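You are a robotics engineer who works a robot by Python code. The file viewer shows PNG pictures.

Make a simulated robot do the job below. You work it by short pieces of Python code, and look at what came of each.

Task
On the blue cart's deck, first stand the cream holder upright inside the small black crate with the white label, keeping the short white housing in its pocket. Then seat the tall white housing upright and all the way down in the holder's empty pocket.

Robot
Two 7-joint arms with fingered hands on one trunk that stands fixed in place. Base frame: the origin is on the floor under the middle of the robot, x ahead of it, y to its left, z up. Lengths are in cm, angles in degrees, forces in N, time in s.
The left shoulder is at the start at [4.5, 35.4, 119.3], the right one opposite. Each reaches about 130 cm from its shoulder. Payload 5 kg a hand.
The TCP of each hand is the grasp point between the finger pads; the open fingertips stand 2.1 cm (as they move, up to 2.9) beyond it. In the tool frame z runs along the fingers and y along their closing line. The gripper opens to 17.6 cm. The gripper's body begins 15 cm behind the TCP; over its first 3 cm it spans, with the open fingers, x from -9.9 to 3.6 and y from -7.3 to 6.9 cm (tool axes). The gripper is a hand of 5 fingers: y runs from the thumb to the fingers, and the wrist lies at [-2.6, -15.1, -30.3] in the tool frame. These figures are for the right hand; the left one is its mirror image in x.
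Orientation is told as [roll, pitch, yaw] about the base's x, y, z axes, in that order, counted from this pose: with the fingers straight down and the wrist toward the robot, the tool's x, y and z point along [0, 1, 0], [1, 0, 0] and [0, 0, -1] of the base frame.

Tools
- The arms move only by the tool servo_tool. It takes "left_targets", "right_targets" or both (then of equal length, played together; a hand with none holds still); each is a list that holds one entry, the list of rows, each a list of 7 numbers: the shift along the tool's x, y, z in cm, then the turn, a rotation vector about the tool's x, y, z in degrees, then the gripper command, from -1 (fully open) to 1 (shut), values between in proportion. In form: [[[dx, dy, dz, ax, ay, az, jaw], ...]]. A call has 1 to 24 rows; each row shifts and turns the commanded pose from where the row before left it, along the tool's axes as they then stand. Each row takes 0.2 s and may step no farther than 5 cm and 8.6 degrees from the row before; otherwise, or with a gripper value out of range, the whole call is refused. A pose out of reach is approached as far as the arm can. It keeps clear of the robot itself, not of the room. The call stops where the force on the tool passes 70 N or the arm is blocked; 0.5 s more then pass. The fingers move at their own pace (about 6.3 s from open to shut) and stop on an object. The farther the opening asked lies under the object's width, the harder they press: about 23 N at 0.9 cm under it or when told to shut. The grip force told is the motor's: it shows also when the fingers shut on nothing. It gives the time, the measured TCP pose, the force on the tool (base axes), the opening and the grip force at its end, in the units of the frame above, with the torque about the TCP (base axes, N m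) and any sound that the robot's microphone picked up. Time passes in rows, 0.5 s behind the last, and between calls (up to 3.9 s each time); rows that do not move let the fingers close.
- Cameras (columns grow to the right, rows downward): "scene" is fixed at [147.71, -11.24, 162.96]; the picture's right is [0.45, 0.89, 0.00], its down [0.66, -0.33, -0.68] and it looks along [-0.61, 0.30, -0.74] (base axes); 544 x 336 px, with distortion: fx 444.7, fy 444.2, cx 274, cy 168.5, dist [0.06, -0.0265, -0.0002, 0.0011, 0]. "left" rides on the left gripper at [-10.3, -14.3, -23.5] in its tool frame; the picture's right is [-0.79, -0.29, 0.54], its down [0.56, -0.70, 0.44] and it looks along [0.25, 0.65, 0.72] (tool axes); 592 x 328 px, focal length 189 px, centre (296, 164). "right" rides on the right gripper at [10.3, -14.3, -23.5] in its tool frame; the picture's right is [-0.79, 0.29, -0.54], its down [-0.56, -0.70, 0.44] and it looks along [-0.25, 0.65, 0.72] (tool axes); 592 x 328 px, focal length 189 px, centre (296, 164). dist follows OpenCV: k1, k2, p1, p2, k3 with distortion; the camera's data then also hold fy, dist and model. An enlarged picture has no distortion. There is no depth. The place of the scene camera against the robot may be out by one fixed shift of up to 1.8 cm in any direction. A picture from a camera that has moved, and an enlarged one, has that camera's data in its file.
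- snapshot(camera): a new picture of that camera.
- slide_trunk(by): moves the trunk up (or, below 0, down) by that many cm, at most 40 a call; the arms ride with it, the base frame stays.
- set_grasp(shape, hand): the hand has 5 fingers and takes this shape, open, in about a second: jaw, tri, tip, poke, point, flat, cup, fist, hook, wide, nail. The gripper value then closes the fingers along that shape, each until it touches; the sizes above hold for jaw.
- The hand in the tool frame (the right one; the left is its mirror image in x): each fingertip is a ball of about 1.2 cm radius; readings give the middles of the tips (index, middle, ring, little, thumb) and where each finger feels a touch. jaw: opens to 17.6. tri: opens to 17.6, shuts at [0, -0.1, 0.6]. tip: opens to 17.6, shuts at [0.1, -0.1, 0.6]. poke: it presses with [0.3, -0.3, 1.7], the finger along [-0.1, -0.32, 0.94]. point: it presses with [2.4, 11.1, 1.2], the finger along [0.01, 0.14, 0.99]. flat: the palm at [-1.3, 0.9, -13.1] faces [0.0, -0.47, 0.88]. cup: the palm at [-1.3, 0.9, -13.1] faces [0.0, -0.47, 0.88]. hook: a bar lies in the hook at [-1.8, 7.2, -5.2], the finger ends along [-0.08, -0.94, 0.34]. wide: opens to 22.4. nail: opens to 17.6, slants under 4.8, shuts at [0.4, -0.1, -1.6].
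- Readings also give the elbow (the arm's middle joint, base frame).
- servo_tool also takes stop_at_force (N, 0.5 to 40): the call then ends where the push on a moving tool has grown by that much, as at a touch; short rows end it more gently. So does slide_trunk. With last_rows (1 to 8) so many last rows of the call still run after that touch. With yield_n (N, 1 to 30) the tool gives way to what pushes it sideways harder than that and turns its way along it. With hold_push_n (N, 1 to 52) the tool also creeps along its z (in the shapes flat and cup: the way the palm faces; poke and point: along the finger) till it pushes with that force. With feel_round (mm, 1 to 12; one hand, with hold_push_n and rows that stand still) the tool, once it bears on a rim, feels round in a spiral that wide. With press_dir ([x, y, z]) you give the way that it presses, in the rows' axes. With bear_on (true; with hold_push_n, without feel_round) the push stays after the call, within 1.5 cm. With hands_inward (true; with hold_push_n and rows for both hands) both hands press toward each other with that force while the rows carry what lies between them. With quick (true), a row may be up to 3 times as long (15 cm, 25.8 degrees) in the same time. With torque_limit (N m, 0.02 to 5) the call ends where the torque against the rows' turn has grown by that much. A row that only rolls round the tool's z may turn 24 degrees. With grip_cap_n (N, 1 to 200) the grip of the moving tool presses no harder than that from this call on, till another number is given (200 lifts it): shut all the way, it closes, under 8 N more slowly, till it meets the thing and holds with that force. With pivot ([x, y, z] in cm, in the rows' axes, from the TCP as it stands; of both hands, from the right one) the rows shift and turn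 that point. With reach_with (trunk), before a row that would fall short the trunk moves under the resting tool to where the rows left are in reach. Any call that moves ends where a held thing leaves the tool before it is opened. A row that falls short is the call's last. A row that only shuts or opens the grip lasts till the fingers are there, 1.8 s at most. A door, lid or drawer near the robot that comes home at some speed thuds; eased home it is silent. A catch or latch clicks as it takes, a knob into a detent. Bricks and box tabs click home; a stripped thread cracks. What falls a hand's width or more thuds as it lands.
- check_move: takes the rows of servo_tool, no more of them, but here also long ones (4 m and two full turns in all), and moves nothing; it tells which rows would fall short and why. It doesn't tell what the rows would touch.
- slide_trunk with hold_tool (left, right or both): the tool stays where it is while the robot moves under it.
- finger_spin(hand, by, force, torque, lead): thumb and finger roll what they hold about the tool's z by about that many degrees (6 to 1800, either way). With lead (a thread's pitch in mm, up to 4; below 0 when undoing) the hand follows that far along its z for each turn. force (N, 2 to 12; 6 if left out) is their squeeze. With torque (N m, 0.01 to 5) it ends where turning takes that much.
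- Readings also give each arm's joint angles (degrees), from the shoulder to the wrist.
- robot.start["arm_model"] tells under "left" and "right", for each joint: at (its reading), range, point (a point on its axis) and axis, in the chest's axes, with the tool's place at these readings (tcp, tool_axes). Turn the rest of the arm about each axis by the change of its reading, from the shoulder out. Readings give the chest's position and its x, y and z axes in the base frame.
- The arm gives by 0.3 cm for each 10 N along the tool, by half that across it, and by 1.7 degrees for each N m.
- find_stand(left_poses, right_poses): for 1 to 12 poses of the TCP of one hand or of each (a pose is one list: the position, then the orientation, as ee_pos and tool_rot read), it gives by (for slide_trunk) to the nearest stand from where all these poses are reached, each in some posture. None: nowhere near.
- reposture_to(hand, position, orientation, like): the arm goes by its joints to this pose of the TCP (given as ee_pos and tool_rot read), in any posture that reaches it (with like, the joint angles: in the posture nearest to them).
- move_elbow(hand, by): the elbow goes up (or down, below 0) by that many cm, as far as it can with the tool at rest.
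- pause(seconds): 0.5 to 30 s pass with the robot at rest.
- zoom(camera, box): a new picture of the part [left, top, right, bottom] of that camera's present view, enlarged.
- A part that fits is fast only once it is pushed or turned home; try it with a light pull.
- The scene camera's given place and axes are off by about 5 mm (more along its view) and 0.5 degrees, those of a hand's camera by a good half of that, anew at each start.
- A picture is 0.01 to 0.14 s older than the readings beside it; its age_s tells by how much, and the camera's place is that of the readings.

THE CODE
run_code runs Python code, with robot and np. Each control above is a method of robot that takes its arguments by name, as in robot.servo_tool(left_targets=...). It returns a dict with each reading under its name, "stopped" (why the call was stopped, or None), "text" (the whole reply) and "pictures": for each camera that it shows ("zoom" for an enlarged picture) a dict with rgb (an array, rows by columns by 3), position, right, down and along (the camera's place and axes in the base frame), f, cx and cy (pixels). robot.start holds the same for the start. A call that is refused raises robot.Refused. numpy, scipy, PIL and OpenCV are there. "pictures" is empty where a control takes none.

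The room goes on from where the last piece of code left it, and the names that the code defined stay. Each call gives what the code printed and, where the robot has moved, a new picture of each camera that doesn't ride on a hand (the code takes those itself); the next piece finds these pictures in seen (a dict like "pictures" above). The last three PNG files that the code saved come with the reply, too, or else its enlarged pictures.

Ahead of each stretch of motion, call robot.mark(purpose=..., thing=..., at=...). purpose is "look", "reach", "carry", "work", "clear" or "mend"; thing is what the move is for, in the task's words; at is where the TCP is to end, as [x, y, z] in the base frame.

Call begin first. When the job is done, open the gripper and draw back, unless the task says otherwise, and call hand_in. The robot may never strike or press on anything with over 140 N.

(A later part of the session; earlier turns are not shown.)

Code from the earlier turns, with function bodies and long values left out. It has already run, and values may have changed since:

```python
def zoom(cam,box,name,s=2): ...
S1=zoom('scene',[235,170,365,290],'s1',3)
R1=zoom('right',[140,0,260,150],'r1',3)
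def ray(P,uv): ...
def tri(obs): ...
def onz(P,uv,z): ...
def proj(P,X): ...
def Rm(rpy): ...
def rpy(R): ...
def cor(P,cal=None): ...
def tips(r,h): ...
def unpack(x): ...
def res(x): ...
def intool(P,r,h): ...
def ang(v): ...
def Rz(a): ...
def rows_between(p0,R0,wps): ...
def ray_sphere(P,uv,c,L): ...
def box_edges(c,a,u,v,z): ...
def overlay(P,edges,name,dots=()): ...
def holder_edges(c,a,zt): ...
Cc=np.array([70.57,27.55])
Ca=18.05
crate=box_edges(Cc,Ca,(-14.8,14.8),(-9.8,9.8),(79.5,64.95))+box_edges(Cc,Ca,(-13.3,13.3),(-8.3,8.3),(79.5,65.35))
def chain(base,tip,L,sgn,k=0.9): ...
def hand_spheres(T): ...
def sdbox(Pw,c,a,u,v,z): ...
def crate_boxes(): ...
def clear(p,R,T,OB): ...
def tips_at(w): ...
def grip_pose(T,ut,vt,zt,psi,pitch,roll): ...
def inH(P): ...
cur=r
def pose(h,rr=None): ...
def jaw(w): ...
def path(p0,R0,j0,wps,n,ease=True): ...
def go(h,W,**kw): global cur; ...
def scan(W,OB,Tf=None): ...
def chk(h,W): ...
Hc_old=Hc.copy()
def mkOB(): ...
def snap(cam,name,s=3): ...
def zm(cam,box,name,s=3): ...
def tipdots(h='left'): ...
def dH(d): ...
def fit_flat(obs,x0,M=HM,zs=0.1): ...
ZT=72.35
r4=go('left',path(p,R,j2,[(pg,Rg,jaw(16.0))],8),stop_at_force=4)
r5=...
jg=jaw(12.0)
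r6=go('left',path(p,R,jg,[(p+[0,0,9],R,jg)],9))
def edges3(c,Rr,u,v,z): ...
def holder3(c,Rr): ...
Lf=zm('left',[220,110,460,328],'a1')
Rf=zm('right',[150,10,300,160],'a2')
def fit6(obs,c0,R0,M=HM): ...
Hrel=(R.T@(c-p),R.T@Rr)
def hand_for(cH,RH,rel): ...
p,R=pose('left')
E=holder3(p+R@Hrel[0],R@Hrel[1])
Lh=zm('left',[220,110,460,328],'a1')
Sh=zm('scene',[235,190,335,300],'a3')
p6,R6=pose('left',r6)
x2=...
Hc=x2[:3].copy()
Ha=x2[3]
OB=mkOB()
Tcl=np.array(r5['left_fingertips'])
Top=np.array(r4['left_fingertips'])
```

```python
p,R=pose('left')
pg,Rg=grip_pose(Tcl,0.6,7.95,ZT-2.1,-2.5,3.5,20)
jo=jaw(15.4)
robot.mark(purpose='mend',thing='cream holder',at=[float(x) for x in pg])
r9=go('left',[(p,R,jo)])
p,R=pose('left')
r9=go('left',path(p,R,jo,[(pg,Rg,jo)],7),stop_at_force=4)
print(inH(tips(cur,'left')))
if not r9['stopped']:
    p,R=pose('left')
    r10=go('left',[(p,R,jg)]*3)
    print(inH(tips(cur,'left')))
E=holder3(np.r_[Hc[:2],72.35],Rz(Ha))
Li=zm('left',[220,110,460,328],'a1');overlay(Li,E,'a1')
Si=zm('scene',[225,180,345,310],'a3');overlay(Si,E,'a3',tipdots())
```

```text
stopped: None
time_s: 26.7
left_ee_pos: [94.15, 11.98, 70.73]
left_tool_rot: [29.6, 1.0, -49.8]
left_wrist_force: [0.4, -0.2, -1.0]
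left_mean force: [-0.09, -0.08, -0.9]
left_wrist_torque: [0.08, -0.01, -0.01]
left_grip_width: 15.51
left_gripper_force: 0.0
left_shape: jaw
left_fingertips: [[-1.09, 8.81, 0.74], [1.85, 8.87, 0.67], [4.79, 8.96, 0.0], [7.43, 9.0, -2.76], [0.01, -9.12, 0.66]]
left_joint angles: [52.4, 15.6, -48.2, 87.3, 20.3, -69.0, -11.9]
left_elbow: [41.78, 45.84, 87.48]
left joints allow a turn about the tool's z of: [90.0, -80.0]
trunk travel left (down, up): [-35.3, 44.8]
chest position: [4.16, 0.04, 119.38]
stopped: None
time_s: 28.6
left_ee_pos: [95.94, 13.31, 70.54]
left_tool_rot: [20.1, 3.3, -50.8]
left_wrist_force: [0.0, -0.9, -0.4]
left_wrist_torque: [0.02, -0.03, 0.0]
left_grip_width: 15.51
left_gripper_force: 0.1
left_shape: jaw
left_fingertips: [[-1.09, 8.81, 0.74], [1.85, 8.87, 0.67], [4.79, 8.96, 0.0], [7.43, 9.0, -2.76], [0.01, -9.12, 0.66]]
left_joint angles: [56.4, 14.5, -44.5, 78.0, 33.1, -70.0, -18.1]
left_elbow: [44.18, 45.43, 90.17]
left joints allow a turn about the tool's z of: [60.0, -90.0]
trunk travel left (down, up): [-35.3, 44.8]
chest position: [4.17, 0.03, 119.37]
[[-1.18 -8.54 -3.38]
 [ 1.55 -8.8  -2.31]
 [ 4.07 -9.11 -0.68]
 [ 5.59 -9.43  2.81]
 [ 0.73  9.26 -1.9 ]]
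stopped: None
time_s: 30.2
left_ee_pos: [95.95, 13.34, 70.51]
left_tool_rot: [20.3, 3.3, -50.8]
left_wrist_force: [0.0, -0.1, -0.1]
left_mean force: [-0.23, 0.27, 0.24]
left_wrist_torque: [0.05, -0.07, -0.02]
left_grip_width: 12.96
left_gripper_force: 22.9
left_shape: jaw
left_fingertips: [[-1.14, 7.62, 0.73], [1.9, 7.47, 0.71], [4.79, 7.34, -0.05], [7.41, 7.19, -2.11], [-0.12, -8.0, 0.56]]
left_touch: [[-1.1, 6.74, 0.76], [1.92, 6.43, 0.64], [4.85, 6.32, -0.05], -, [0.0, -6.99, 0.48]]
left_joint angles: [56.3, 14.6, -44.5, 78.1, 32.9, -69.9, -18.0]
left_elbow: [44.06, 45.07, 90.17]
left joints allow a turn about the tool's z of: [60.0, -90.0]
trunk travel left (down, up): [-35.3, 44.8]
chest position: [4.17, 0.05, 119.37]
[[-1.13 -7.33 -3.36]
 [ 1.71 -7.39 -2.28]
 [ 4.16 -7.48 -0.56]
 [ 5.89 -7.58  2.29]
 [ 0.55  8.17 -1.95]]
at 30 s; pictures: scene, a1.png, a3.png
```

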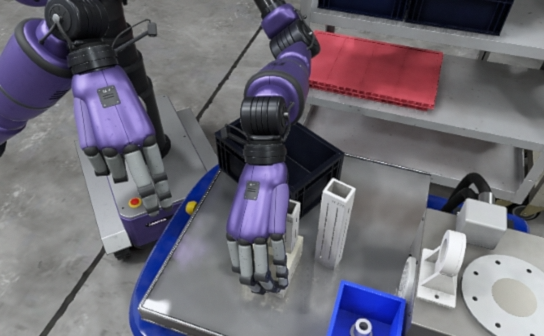

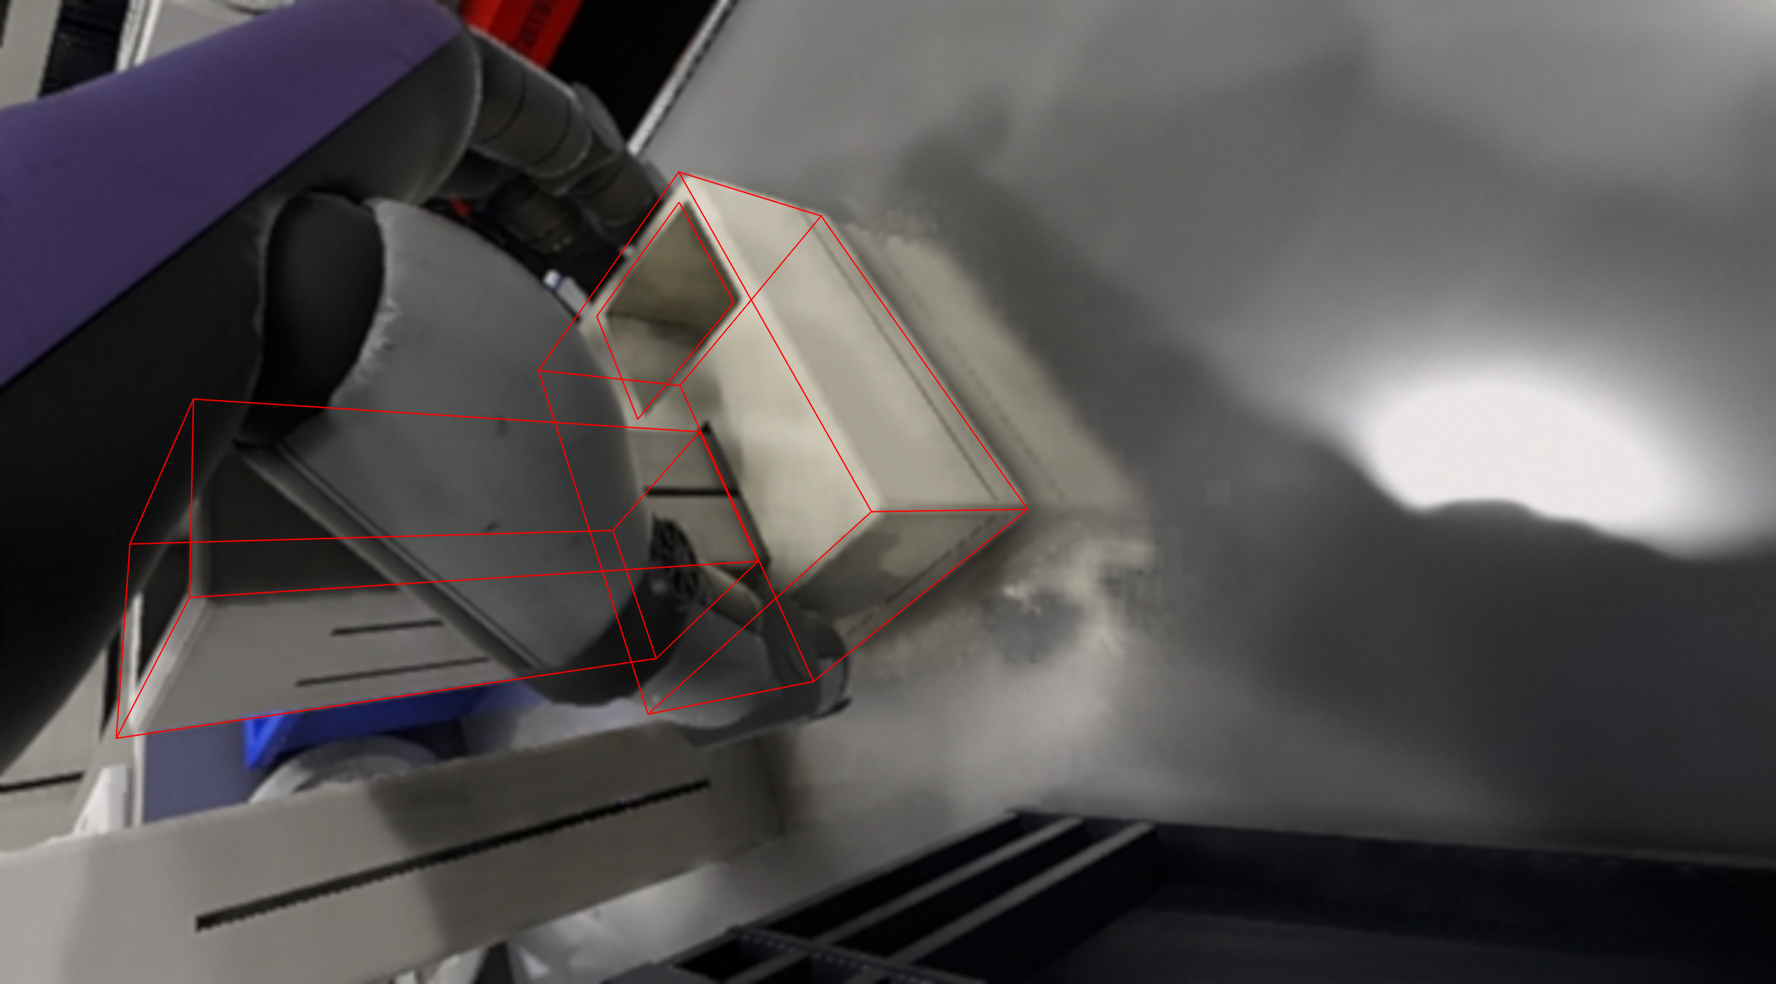

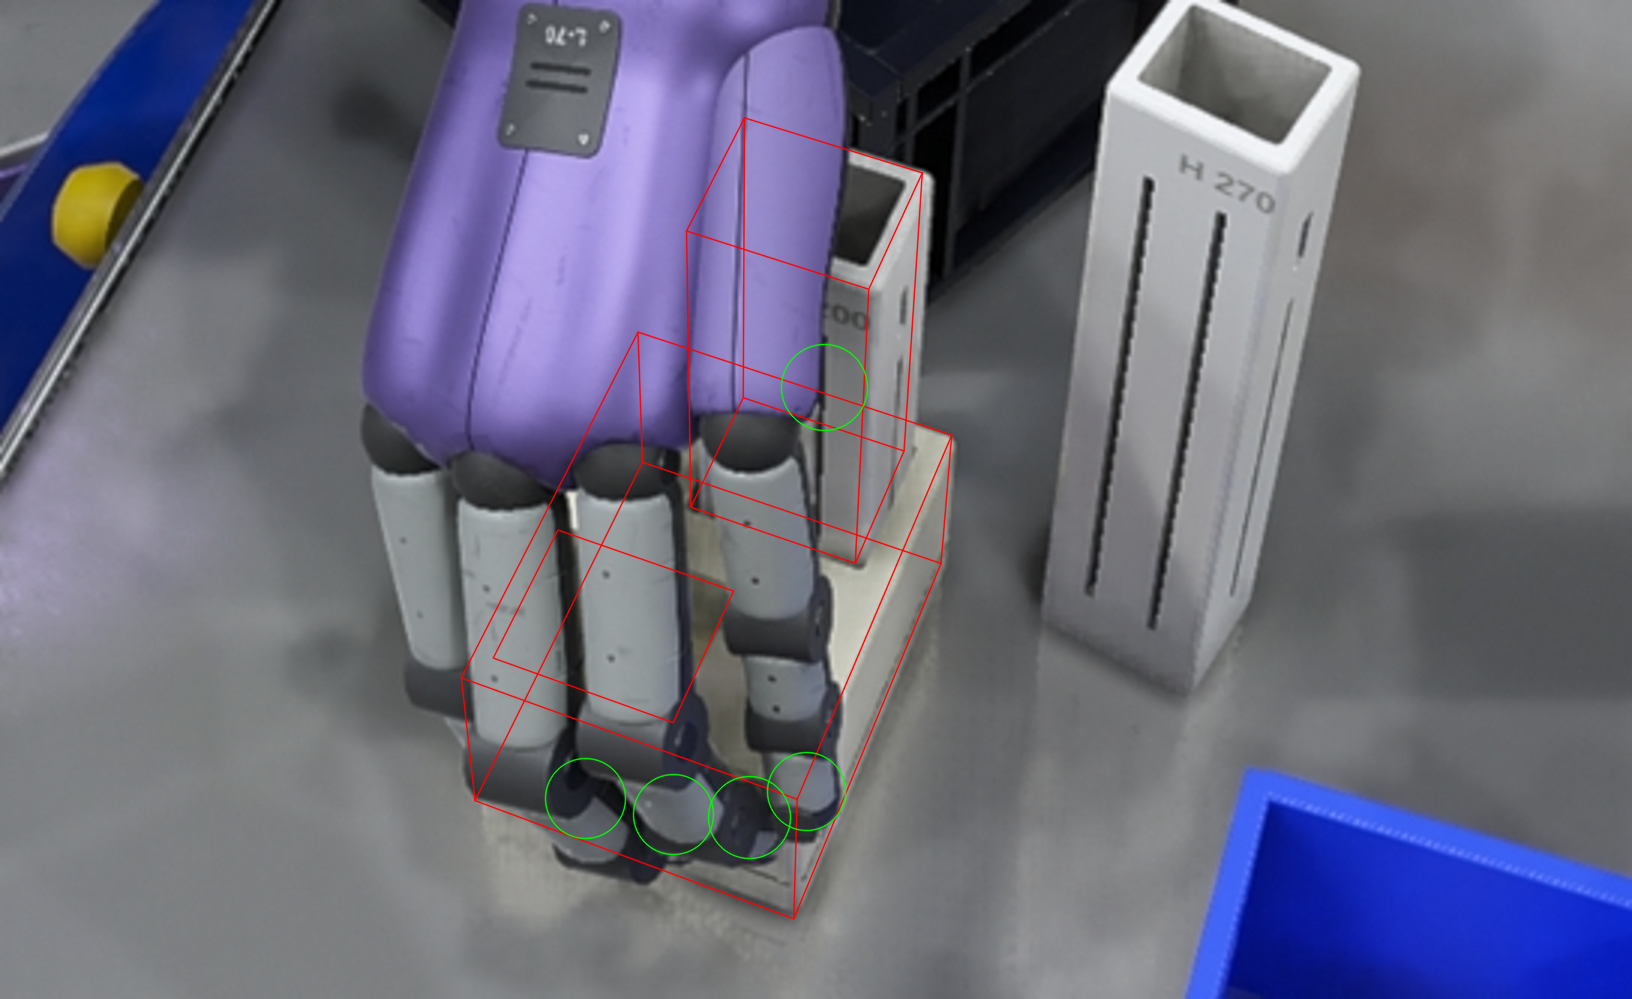

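```python
p,R=pose('left')
Hrel=(R.T@(np.r_[Hc[:2],72.35]+dH([0,0.1,0])-p),R.T@Rz(Ha))
robot.mark(purpose='carry',thing='cream holder',at=[69.8,28.3,70.9])
r11=go('left',path(p,R,jg,[(p+[0,0,4],R,jg)],7))
p,R=pose('left');E=holder3(p+R@Hrel[0],R@Hrel[1])
Lj=zm('left',[220,110,460,328],'a1');overlay(Lj,E,'a1')
Sj=zm('scene',[225,180,345,310],'a3');overlay(Sj,E,'a3')
```

```text
stopped: None
time_s: 31.9
left_ee_pos: [95.98, 13.45, 74.27]
left_tool_rot: [20.2, 3.2, -50.8]
left_wrist_force: [0.6, 1.5, -4.6]
left_wrist_torque: [-0.08, -0.02, -0.02]
left_grip_width: 13.0
left_gripper_force: 22.6
left_shape: jaw
left_fingertips: [[-1.14, 7.62, 0.73], [1.9, 7.47, 0.71], [4.79, 7.34, -0.05], [7.41, 7.19, -2.11], [0.03, -7.98, 0.57]]
left_touch: [[-1.03, 6.69, 0.68], [1.94, 6.54, 0.67], [4.78, 6.3, -0.07], -, [-0.01, -6.94, 0.39]]
left_joint angles: [58.2, 14.7, -43.7, 79.8, 34.0, -73.1, -17.6]
left_elbow: [44.84, 45.63, 91.93]
left joints allow a turn about the tool's z of: [60.0, -90.0]
trunk travel left (down, up): [-35.3, 44.8]
chest position: [4.19, 0.06, 119.38]
at 32 s; pictures: scene, a1.png, a3.png
```

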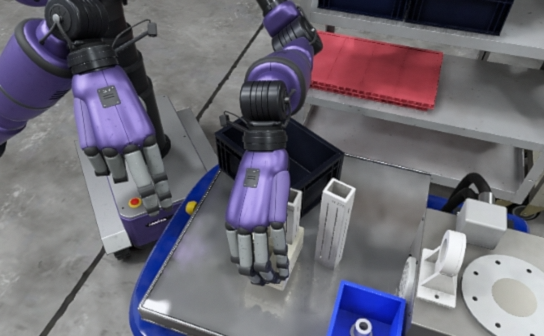

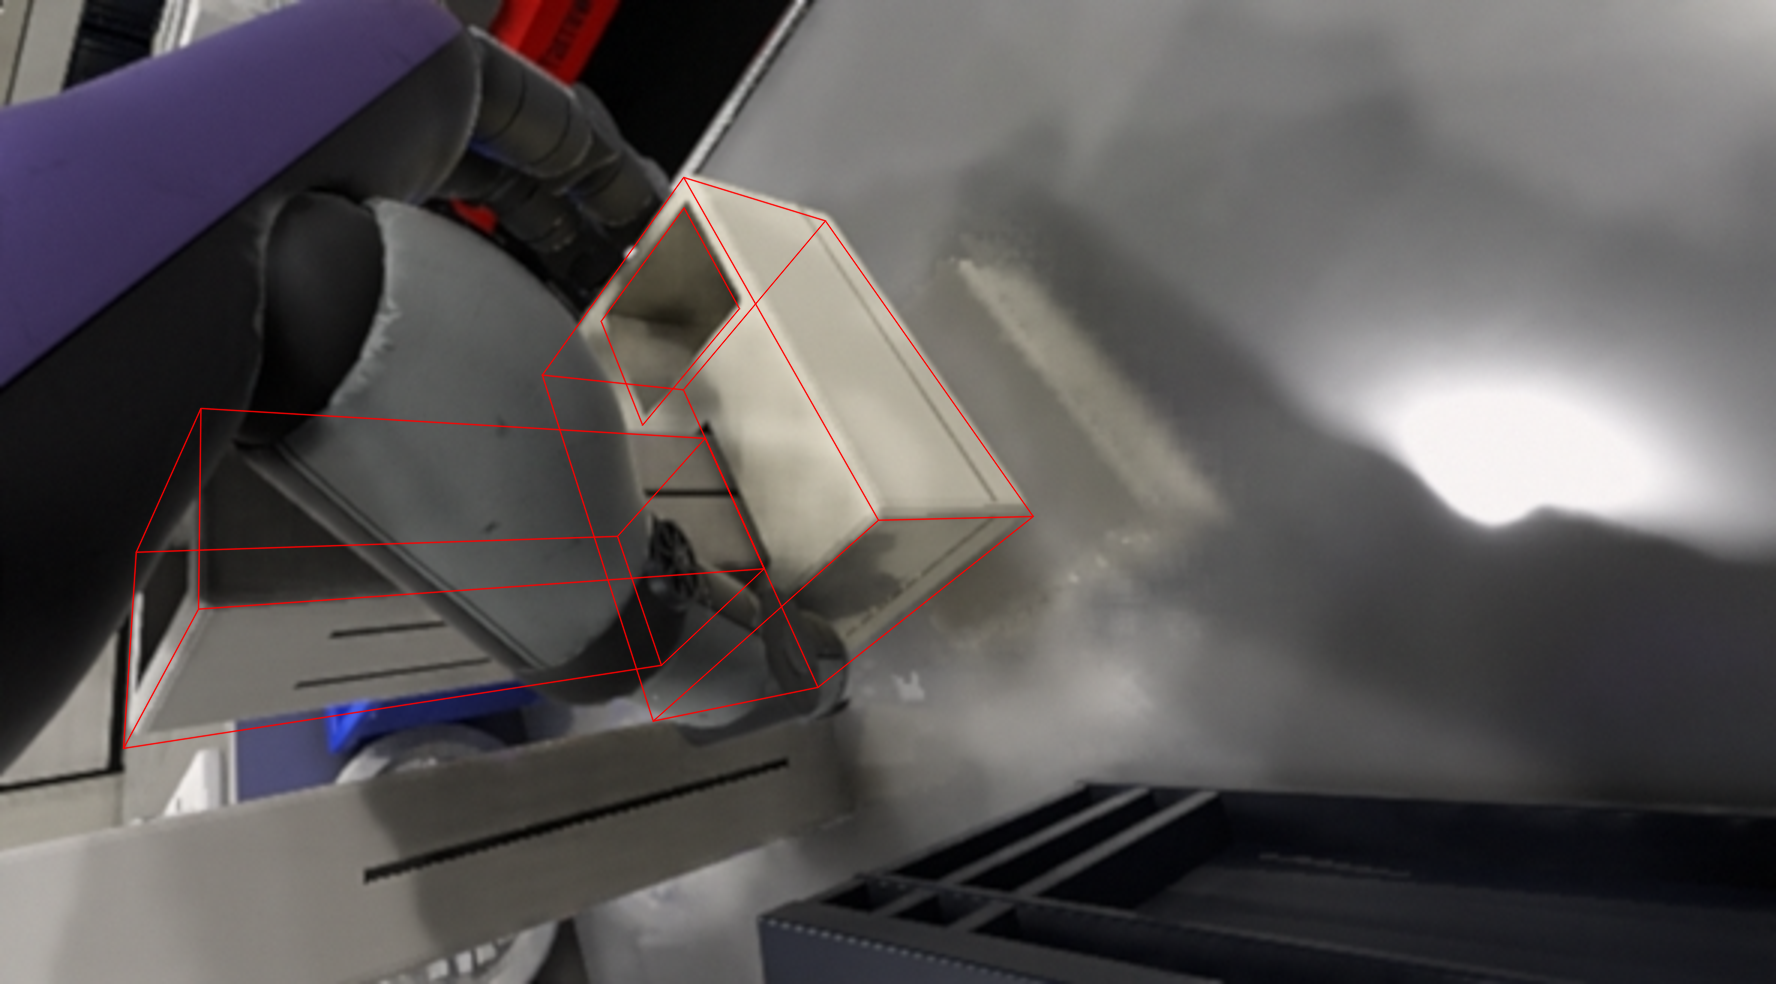

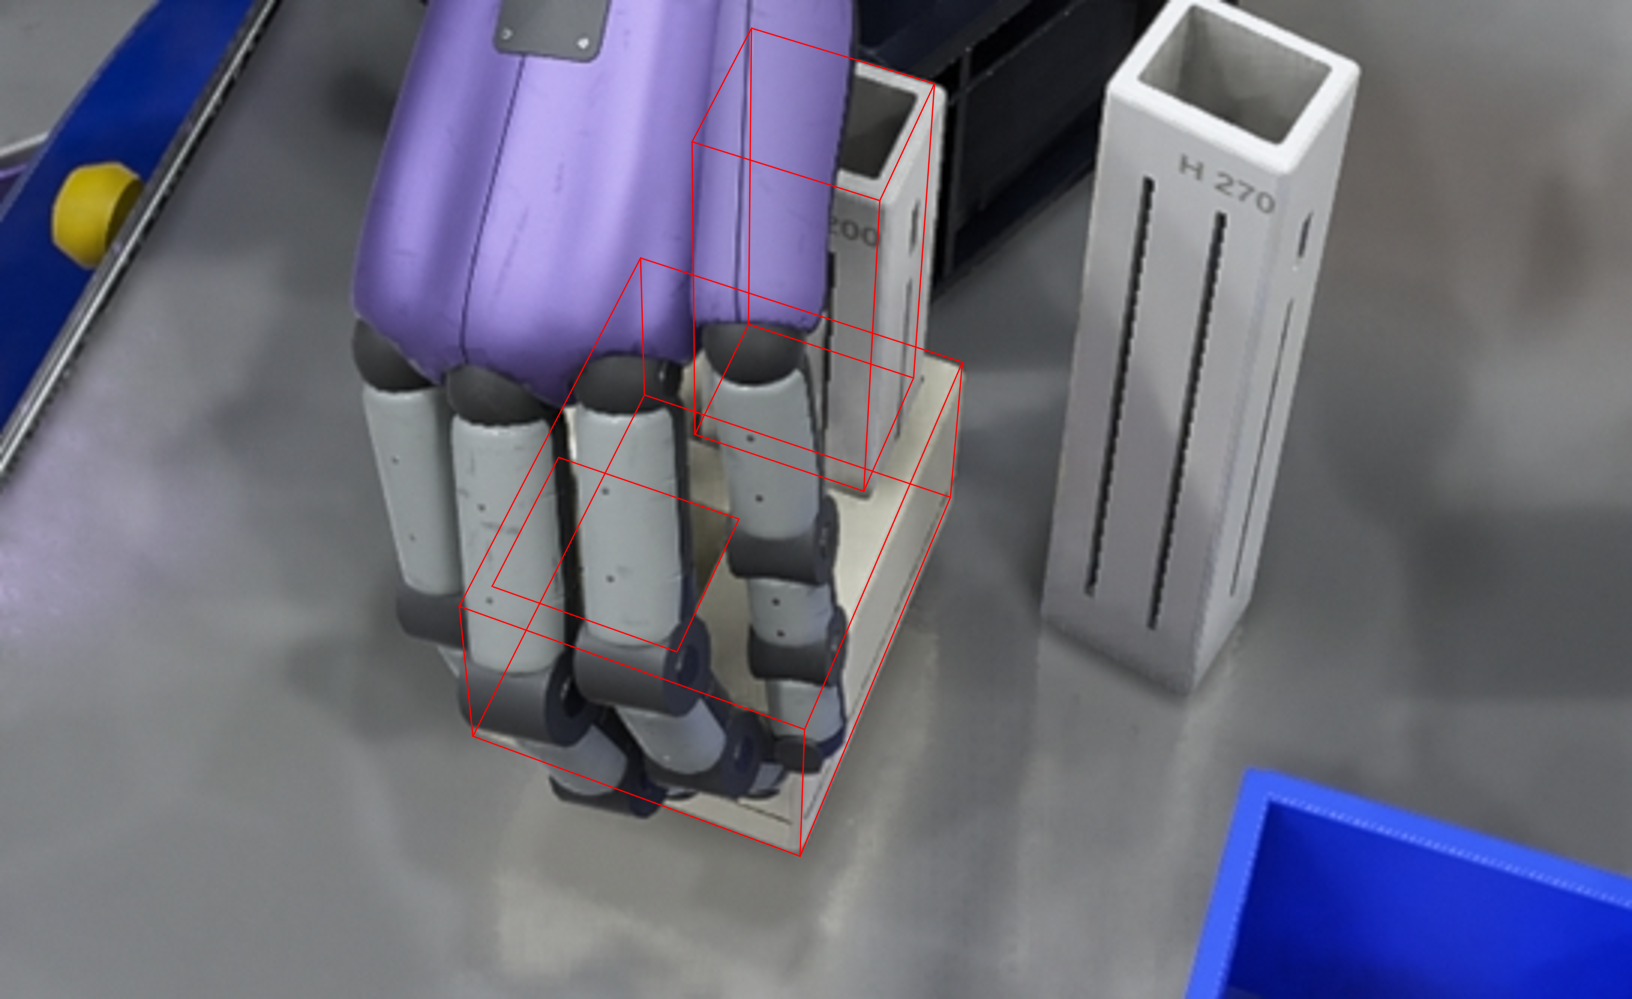

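```python
Hrel=(Hrel[0]+np.array([0,0.1,0]),Hrel[1])
Tn=np.array(cur['left_fingertips'])
Hf=np.r_[Cc,0]+Rz(Ca)@np.array([-0.9,0.6,72.7]);print(Hf)
pf,Rf_=hand_for(Hf,Rz(Ca+90),Hrel);print(pf,rpy(Rf_))
for T_ in(Tn,np.array(r9['left_fingertips'])):
    print([clear(pf+[0,0,dz],Rf_,T_,{'c':OB['crate']})['c'][:2] for dz in(0,2,4,6)])
p,R=pose('left');c=p+R@Hrel[0]
kw=[(c+[-0.3,0,8],Ha+2),(np.array([92.5,15,88.6]),Ha+12),(np.array([84,20,90.6]),Ha+35),(np.r_[Hf[:2]+[4,-2],90.5],Ca+83),(np.r_[Hf[:2],88.6],Ca+90)]
Wc=path(p,R,jg,[(*hand_for(a,Rz(b),Hrel),jg) for a,b in kw],22)
def holder_pts(a,b):
    E_=holder3(a+b@Hrel[0],b@Hrel[1]);return np.array([e0+(e1-e0)*t for e0,e1 in E_ for t in np.linspace(0,1,15)])
print('holder-crate',[round(float(min(sdbox(holder_pts(a,b),*bx).min() for bx in OB['crate'])),1) for a,b,_ in Wc])
print('holder-tall',[round(float(sdbox(holder_pts(a,b),*OB['tall'][0]).min()),1) for a,b,_ in Wc])
print(scan(Wc,{'crate':OB['crate'],'tall':OB['tall']},Tn))
pr,Rr_=pose('right')
Wr=path(pr,Rr_,-1,[(pr+[5,-3,0],Rm([0,0,25]),-1)],12);Wr+=[Wr[-1]]*10
print('cam dist',[round(float(np.linalg.norm(a+b@np.array([-10.3,-14.3,-23.5])-(c_+d@np.array([10.3,-14.3,-23.5])))),1) for (a,b,_),(c_,d,_) in zip(Wc,Wr)])
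print('left cam',[(a+b@np.array([-10.3,-14.3,-23.5])).round(0).tolist() for a,b,_ in Wc[::3]])
rl=rows_between(p,R,Wc+[(pf,Rf_,jg)]);rr=rows_between(pr,Rr_,Wr+[Wr[-1]])
print(np.linalg.norm(np.array(rl)[:,:3],axis=1),np.linalg.norm(np.array(rl)[:,3:6],axis=1))
print('left alone:',robot.check_move(left_targets=[rl])['text'])
print('both:',robot.check_move(left_targets=[rl],right_targets=[rr])['text'])
```

```text
[69.53 27.84 72.7 ]
[69.35 27.86 70.87] [20.3   3.3  15.14]
[[(0.7, 'little2'), (1.31, 'little1')], [(0.7, 'little2'), (1.32, 'little1')], [(0.7, 'little2'), (2.16, 'little1')], [(1.24, 'little2'), (2.31, 'thumb1')]]
[[(1.0, 'little2'), (1.54, 'little1')], [(1.0, 'little2'), (1.61, 'little1')], [(1.0, 'little2'), (1.87, 'thumb2')], [(1.8, 'little2'), (1.87, 'thumb2')]]
holder-crate [6.0, 6.0, 6.0, 5.9, 5.8, 5.1, 3.4, 2.3, 2.6, 3.1, 3.5, 3.7, 3.7, 3.7, 3.7, 3.7, 3.6, 3.6, 3.4, 3.5, 3.2, 2.9]
holder-tall [3.6, 3.6, 3.7, 3.8, 4.0, 4.4, 5.1, 5.4, 5.3, 4.7, 4.6, 5.5, 6.5, 8.1, 10.4, 12.6, 14.5, 16.1, 17.3, 18.1, 18.7, 19.0]
{'crate': (2.68, 'thumb1', 0), 'tall': (2.6, 'little2', 10)}
cam dist [24.0, 23.4, 22.7, 21.7, 20.6, 19.4, 17.9, 16.9, 16.2, 15.8, 15.3, 14.8, 14.2, 13.8, 13.6, 13.5, 13.6, 13.8, 14.2, 14.7, 15.0, 15.2]
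left cam [[74.0, 12.0, 94.0], [74.0, 12.0, 99.0], [72.0, 10.0, 105.0], [69.0, 8.0, 107.0], [66.0, 6.0, 108.0], [64.0, 6.0, 108.0], [62.0, 7.0, 107.0], [61.0, 7.0, 106.0]]
[ 0.54  1.13  1.65  2.06  2.29  2.25  2.54  2.06  2.    2.15  2.22  2.21  2.15  2.18  2.21  2.22  2.22  2.19  1.82  1.46  0.97  0.45 15.9 ] [0.02 0.08 0.24 0.54 0.96 2.36 4.52 4.58 4.65 4.94 5.02 4.91 4.66 4.64 4.59 4.45 4.22 3.91 2.86 1.99 1.25 0.58 0.  ]
left alone: every row is in reach
left fingertips at the last pose, as now bent (base frame): [[76.8, 28.9, 69.6], [76.0, 31.6, 70.6], [75.3, 34.0, 72.3], [74.9, 35.7, 75.2], [61.5, 25.8, 71.0]]
both: every row is in reach
left fingertips at the last pose, as now bent (base frame): [[76.8, 28.9, 69.6], [76.0, 31.6, 70.6], [75.3, 34.0, 72.3], [74.9, 35.7, 75.2], [61.5, 25.8, 71.0]]
right fingertips at the last pose, as now bent (base frame): [[87.9, -4.7, 87.5], [89.2, -7.3, 87.4], [80.2, -14.6, 97.8], [80.8, -16.6, 98.8], [70.3, -14.5, 87.7]]
at 32 s; pictures: scene
```

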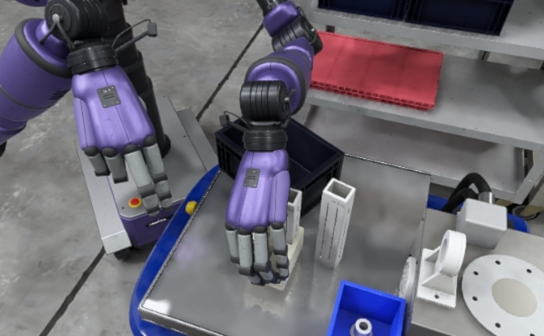

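```python
Hf=np.r_[Cc,0]+Rz(Ca)@np.array([-0.8,-0.1,72.7])
pf,Rf_=hand_for(Hf,Rz(Ca+90),Hrel)
for T_ in(Tn,np.array(r9['left_fingertips'])):
    print([clear(pf+[0,0,dz],Rf_,T_,{'c':OB['crate']})['c'] for dz in(0,)])
kw=[(c+[-0.3,-0.2,8],Ha+1),(np.array([92.5,13.8,88.9]),Ha+9),(np.array([83.5,18.8,90.6]),Ha+32),(np.r_[Hf[:2]+[4,-2],90.5],Ca+82),(np.r_[Hf[:2],88.6],Ca+90)]
Wc=path(p,R,jg,[(*hand_for(a,Rz(b),Hrel),jg) for a,b in kw],22)
m1=min(float(min(sdbox(holder_pts(a,b),*bx).min() for bx in OB['crate'])) for a,b,_ in Wc);m2=scan(Wc,{'crate':OB['crate'],'tall':OB['tall']},Tn);print(m1,m2)
rl=rows_between(p,R,Wc);rr=rows_between(pr,Rr_,Wr)
ck=robot.check_move(left_targets=[rl],right_targets=[rr])['text']
if m1>2 and m2['tall'][0]>2.5 and 'every row is in reach' in ck:
    robot.mark(purpose='carry',thing='cream holder',at=[float(x) for x in pf])
    cur=r12=robot.servo_tool(left_targets=[rl],right_targets=[rr]);print(cur['stopped']);print(cur['text'])
    p,R=pose('left');E=holder3(p+R@Hrel[0],R@Hrel[1])+crate
    Lk=zm('left',[220,110,460,328],'a1');overlay(Lk,E,'a1')
    Rk=snap('right','a2');overlay(Rk,E,'a2')
    Sk=zm('scene',[200,40,360,220],'a3');overlay(Sk,E,'a3')
```

```text
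[[(0.97, 'index0'), (1.4, 'little2'), (1.9, 'thumb0'), (2.01, 'little1')]]
[[(0.97, 'index0'), (1.57, 'middle0'), (1.57, 'middle1'), (1.7, 'little2')]]
2.80226391255988 {'crate': (2.71, 'thumb1', 0), 'tall': (4.13, 'little2', 10)}
None
time_s: 37.5
left_ee_pos: [69.72, 26.97, 87.0]
left_tool_rot: [20.5, 3.4, 15.5]
left_wrist_force: [0.0, 0.7, -4.8]
left_wrist_torque: [-0.01, -0.08, 0.01]
left_grip_width: 13.06
left_gripper_force: 23.1
left_shape: jaw
left_fingertips: [[-1.03, 7.57, 0.69], [1.9, 7.47, 0.71], [4.79, 7.34, -0.05], [7.41, 7.19, -2.11], [0.03, -7.98, 0.57]]
left_touch: [[-1.09, 6.69, 0.72], [1.94, 6.54, 0.71], [4.71, 6.3, 0.0], -, [0.03, -6.83, 0.44]]
left_joint angles: [86.0, 34.1, -80.6, 117.1, 48.8, -116.2, 79.4]
left_elbow: [47.23, 60.25, 112.84]
right_ee_pos: [79.5, -10.18, 88.16]
right_tool_rot: [0.2, -0.1, 25.2]
right_wrist_force: [0.4, -0.1, 0.3]
right_wrist_torque: [0.0, -0.02, -0.01]
right_grip_width: 17.41
right_gripper_force: 0.1
right_shape: tri
right_fingertips: [[1.47, 9.86, 0.65], [-1.57, 10.08, 0.69], [-4.28, -1.2, -9.72], [-6.27, -1.51, -10.65], [0.08, -10.23, 0.4]]
right_joint angles: [57.0, 18.6, -38.9, 107.2, 36.5, -96.4, 25.6]
right_elbow: [43.65, -49.43, 91.86]
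left joints allow a turn about the tool's z of: [230.0, -110.0]
right joints allow a turn about the tool's z of: [40.0, -180.0]
trunk travel left (down, up): [-35.3, 44.8]
chest position: [4.16, 0.06, 119.4]
chest axes: [[0.9937, -0.0001, -0.1119], [0.0001, 1.0, -0.0001], [0.1119, 0.0001, 0.9937]]
at 37 s; pictures: scene, a1.png, a2.png, a3.png
```

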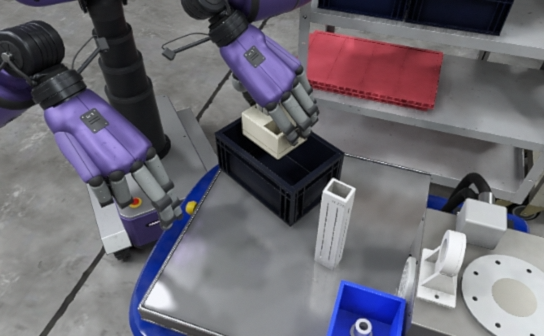

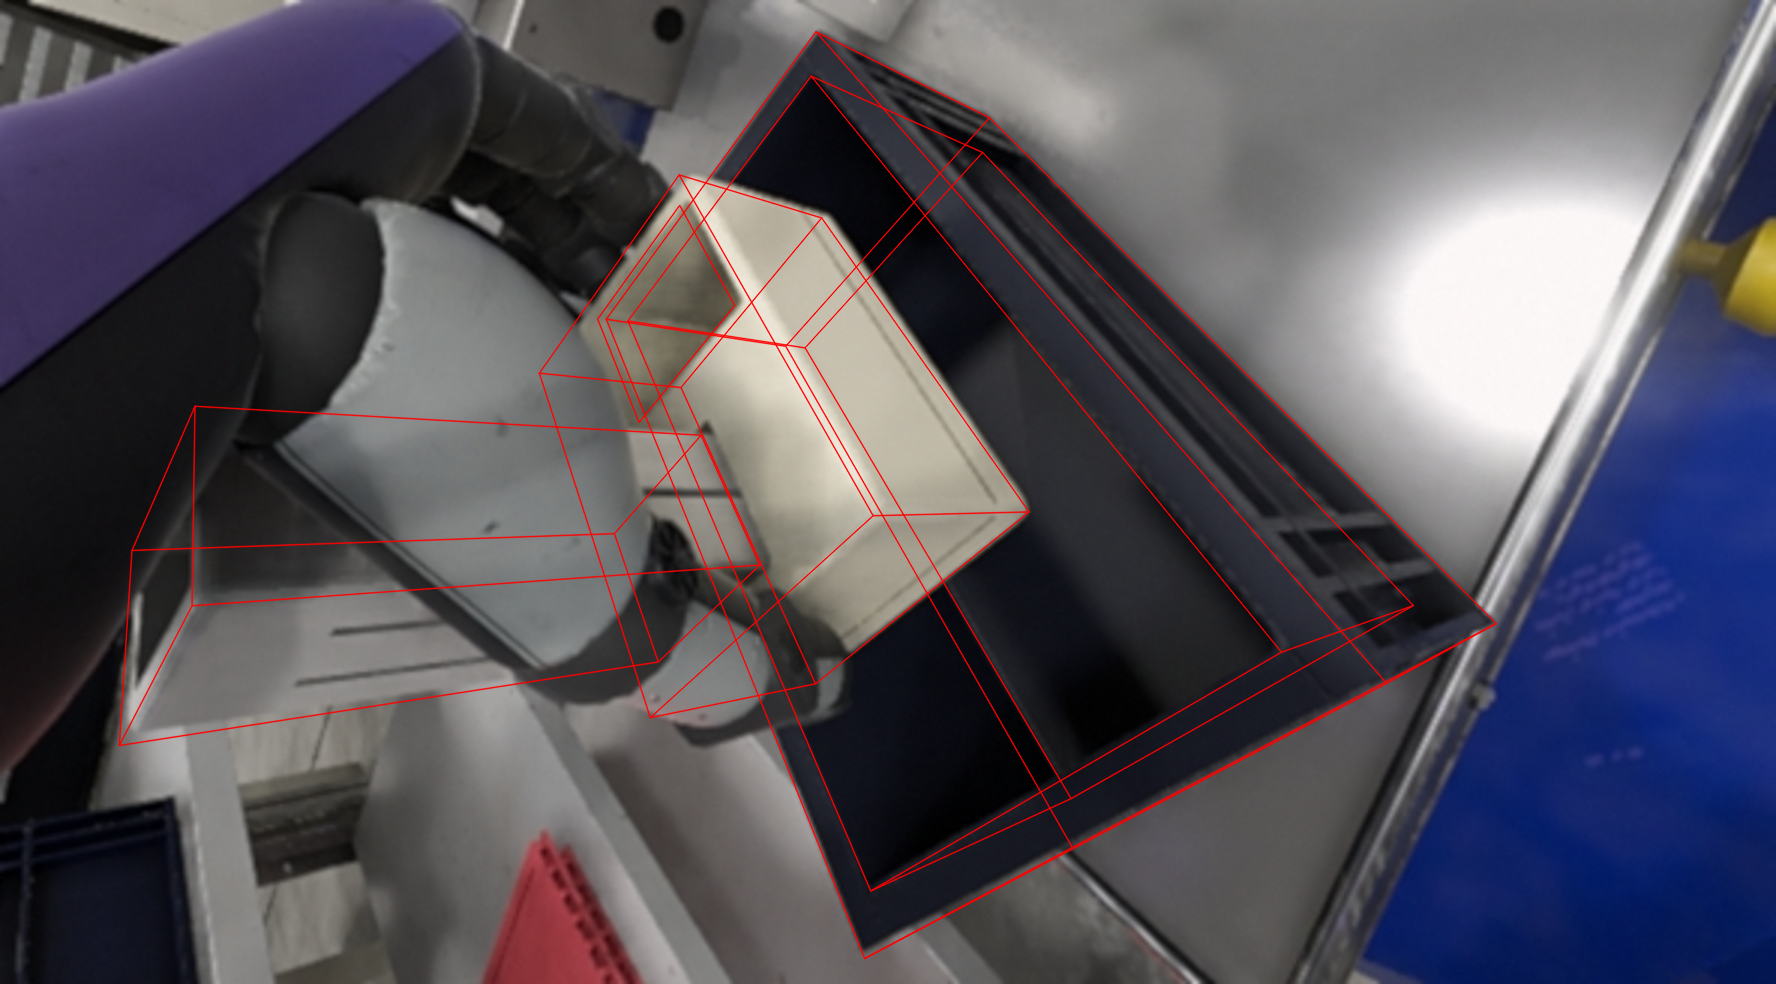

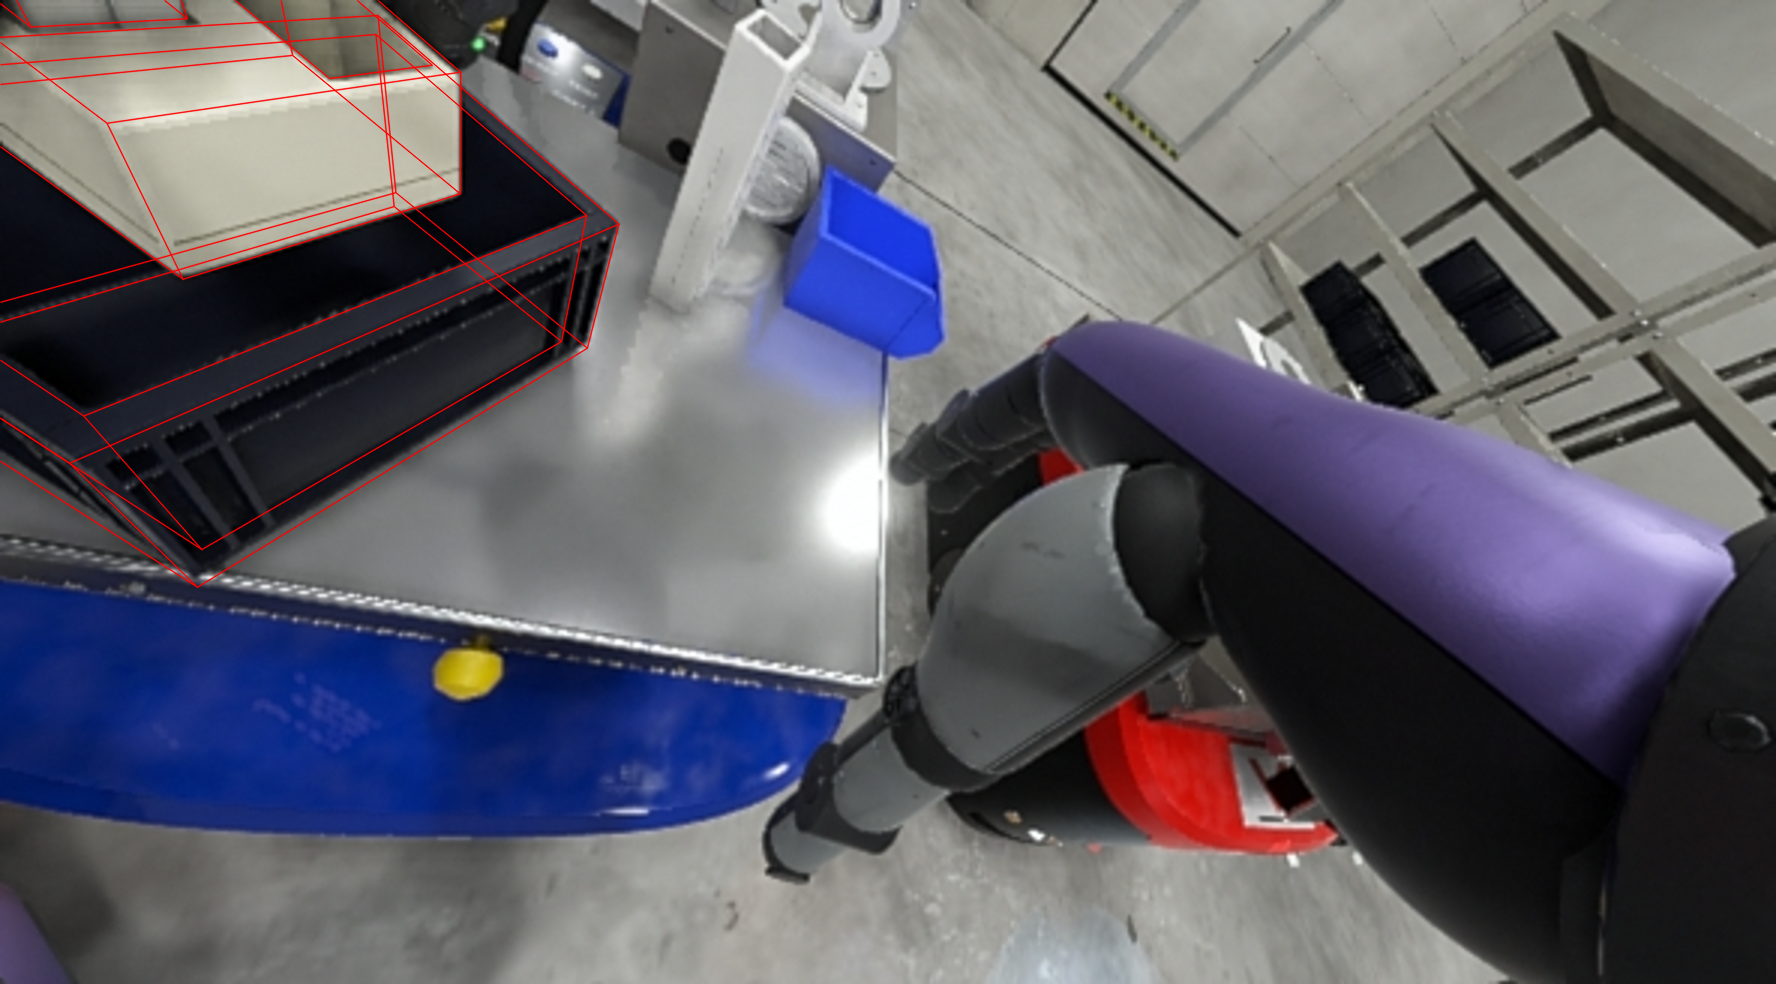

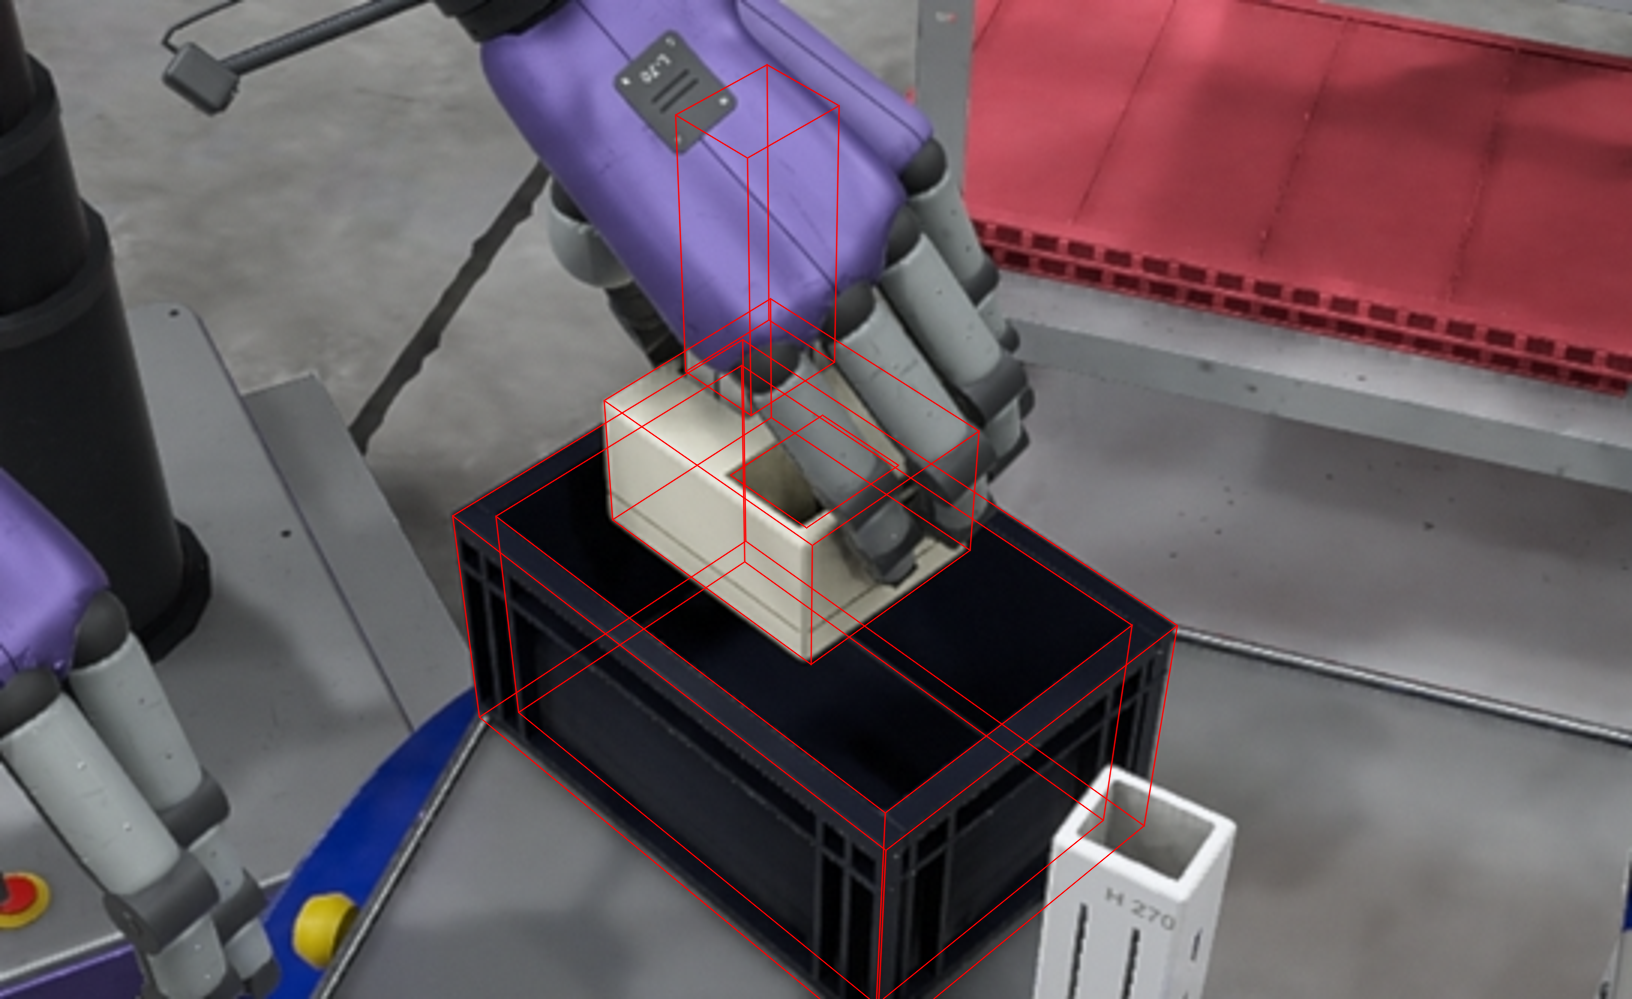

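```python
p,R=pose('left')
pf2=pf+Rz(Ca)@np.array([0,0.2,0])
r13=go('left',path(p,R,jg,[(pf2+[0,0,3.5],Rf_,jg)],11))
if not r13['stopped'] and r13['left_wrist_force'][2]<-2.5:
    p,R=pose('left')
    r14=go('left',[(np.r_[pf2[:2],pf2[2]+d],Rf_,jg) for d in(3.0,2.5,2.0,1.5,1.0,0.65,0.4,0.2,0,-0.2,-0.4,-0.6,-0.8,-1.0)],stop_at_force=5)
p,R=pose('left');print('holder centre',p+R@Hrel[0]);E=holder3(p+R@Hrel[0],R@Hrel[1])+crate
Ll=zm('left',[220,110,460,328],'a1');overlay(Ll,E,'a1')
Sl=zm('scene',[200,70,360,230],'a3');overlay(Sl,E,'a3')
```

```text
stopped: None
time_s: 40.1
left_ee_pos: [69.53, 27.36, 74.37]
left_tool_rot: [20.4, 3.2, 15.1]
left_wrist_force: [0.2, -0.8, -3.9]
left_wrist_torque: [-0.02, -0.08, 0.0]
left_grip_width: 13.06
left_gripper_force: 23.0
left_shape: jaw
left_fingertips: [[-1.03, 7.57, 0.69], [1.9, 7.47, 0.71], [4.79, 7.34, -0.05], [7.41, 7.19, -2.11], [0.03, -7.98, 0.57]]
left_touch: [[-1.13, 6.66, 0.71], [1.87, 6.55, 0.79], [4.72, 6.33, -0.1], -, [0.15, -6.93, 0.4]]
left_joint angles: [90.4, 34.2, -101.2, 115.2, 47.2, -101.3, 90.2]
left_elbow: [47.7, 60.39, 114.47]
left joints allow a turn about the tool's z of: [240.0, -100.0]
trunk travel left (down, up): [-35.3, 44.8]
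chest position: [4.22, -0.14, 119.37]
stopped: stopped in row 10 (left hand): the force on the tool changed by as much as was asked; the commanded pose now lies on the row's line, as far along as the tool got
time_s: 42.6
left_ee_pos: [69.61, 27.45, 71.17]
left_tool_rot: [19.9, 3.4, 15.0]
left_wrist_force: [0.1, 0.3, -1.6]
left_wrist_torque: [-0.01, -0.01, 0.0]
left_grip_width: 13.07
left_gripper_force: 22.5
left_shape: jaw
left_fingertips: [[-1.03, 7.57, 0.69], [1.9, 7.47, 0.71], [4.79, 7.34, -0.05], [7.41, 7.19, -2.11], [0.03, -7.98, 0.57]]
left_touch: [[-1.11, 6.73, 0.7], [1.77, 6.53, 0.68], [4.65, 6.29, -0.04], -, [0.12, -6.91, 0.46]]
left_joint angles: [87.9, 34.1, -101.8, 113.8, 44.8, -99.4, 90.5]
left_elbow: [47.11, 60.47, 112.65]
left joints allow a turn about the tool's z of: [240.0, -100.0]
trunk travel left (down, up): [-35.2, 44.9]
chest position: [4.22, -0.15, 119.37]
stopped in row 10 (left hand): the force on the tool changed by as much as was asked; the commanded pose now lies on the row's line, as far along as the tool got
holder centre [69.79 27.45 73.  ]
at 43 s; pictures: scene, a1.png, a3.png
```

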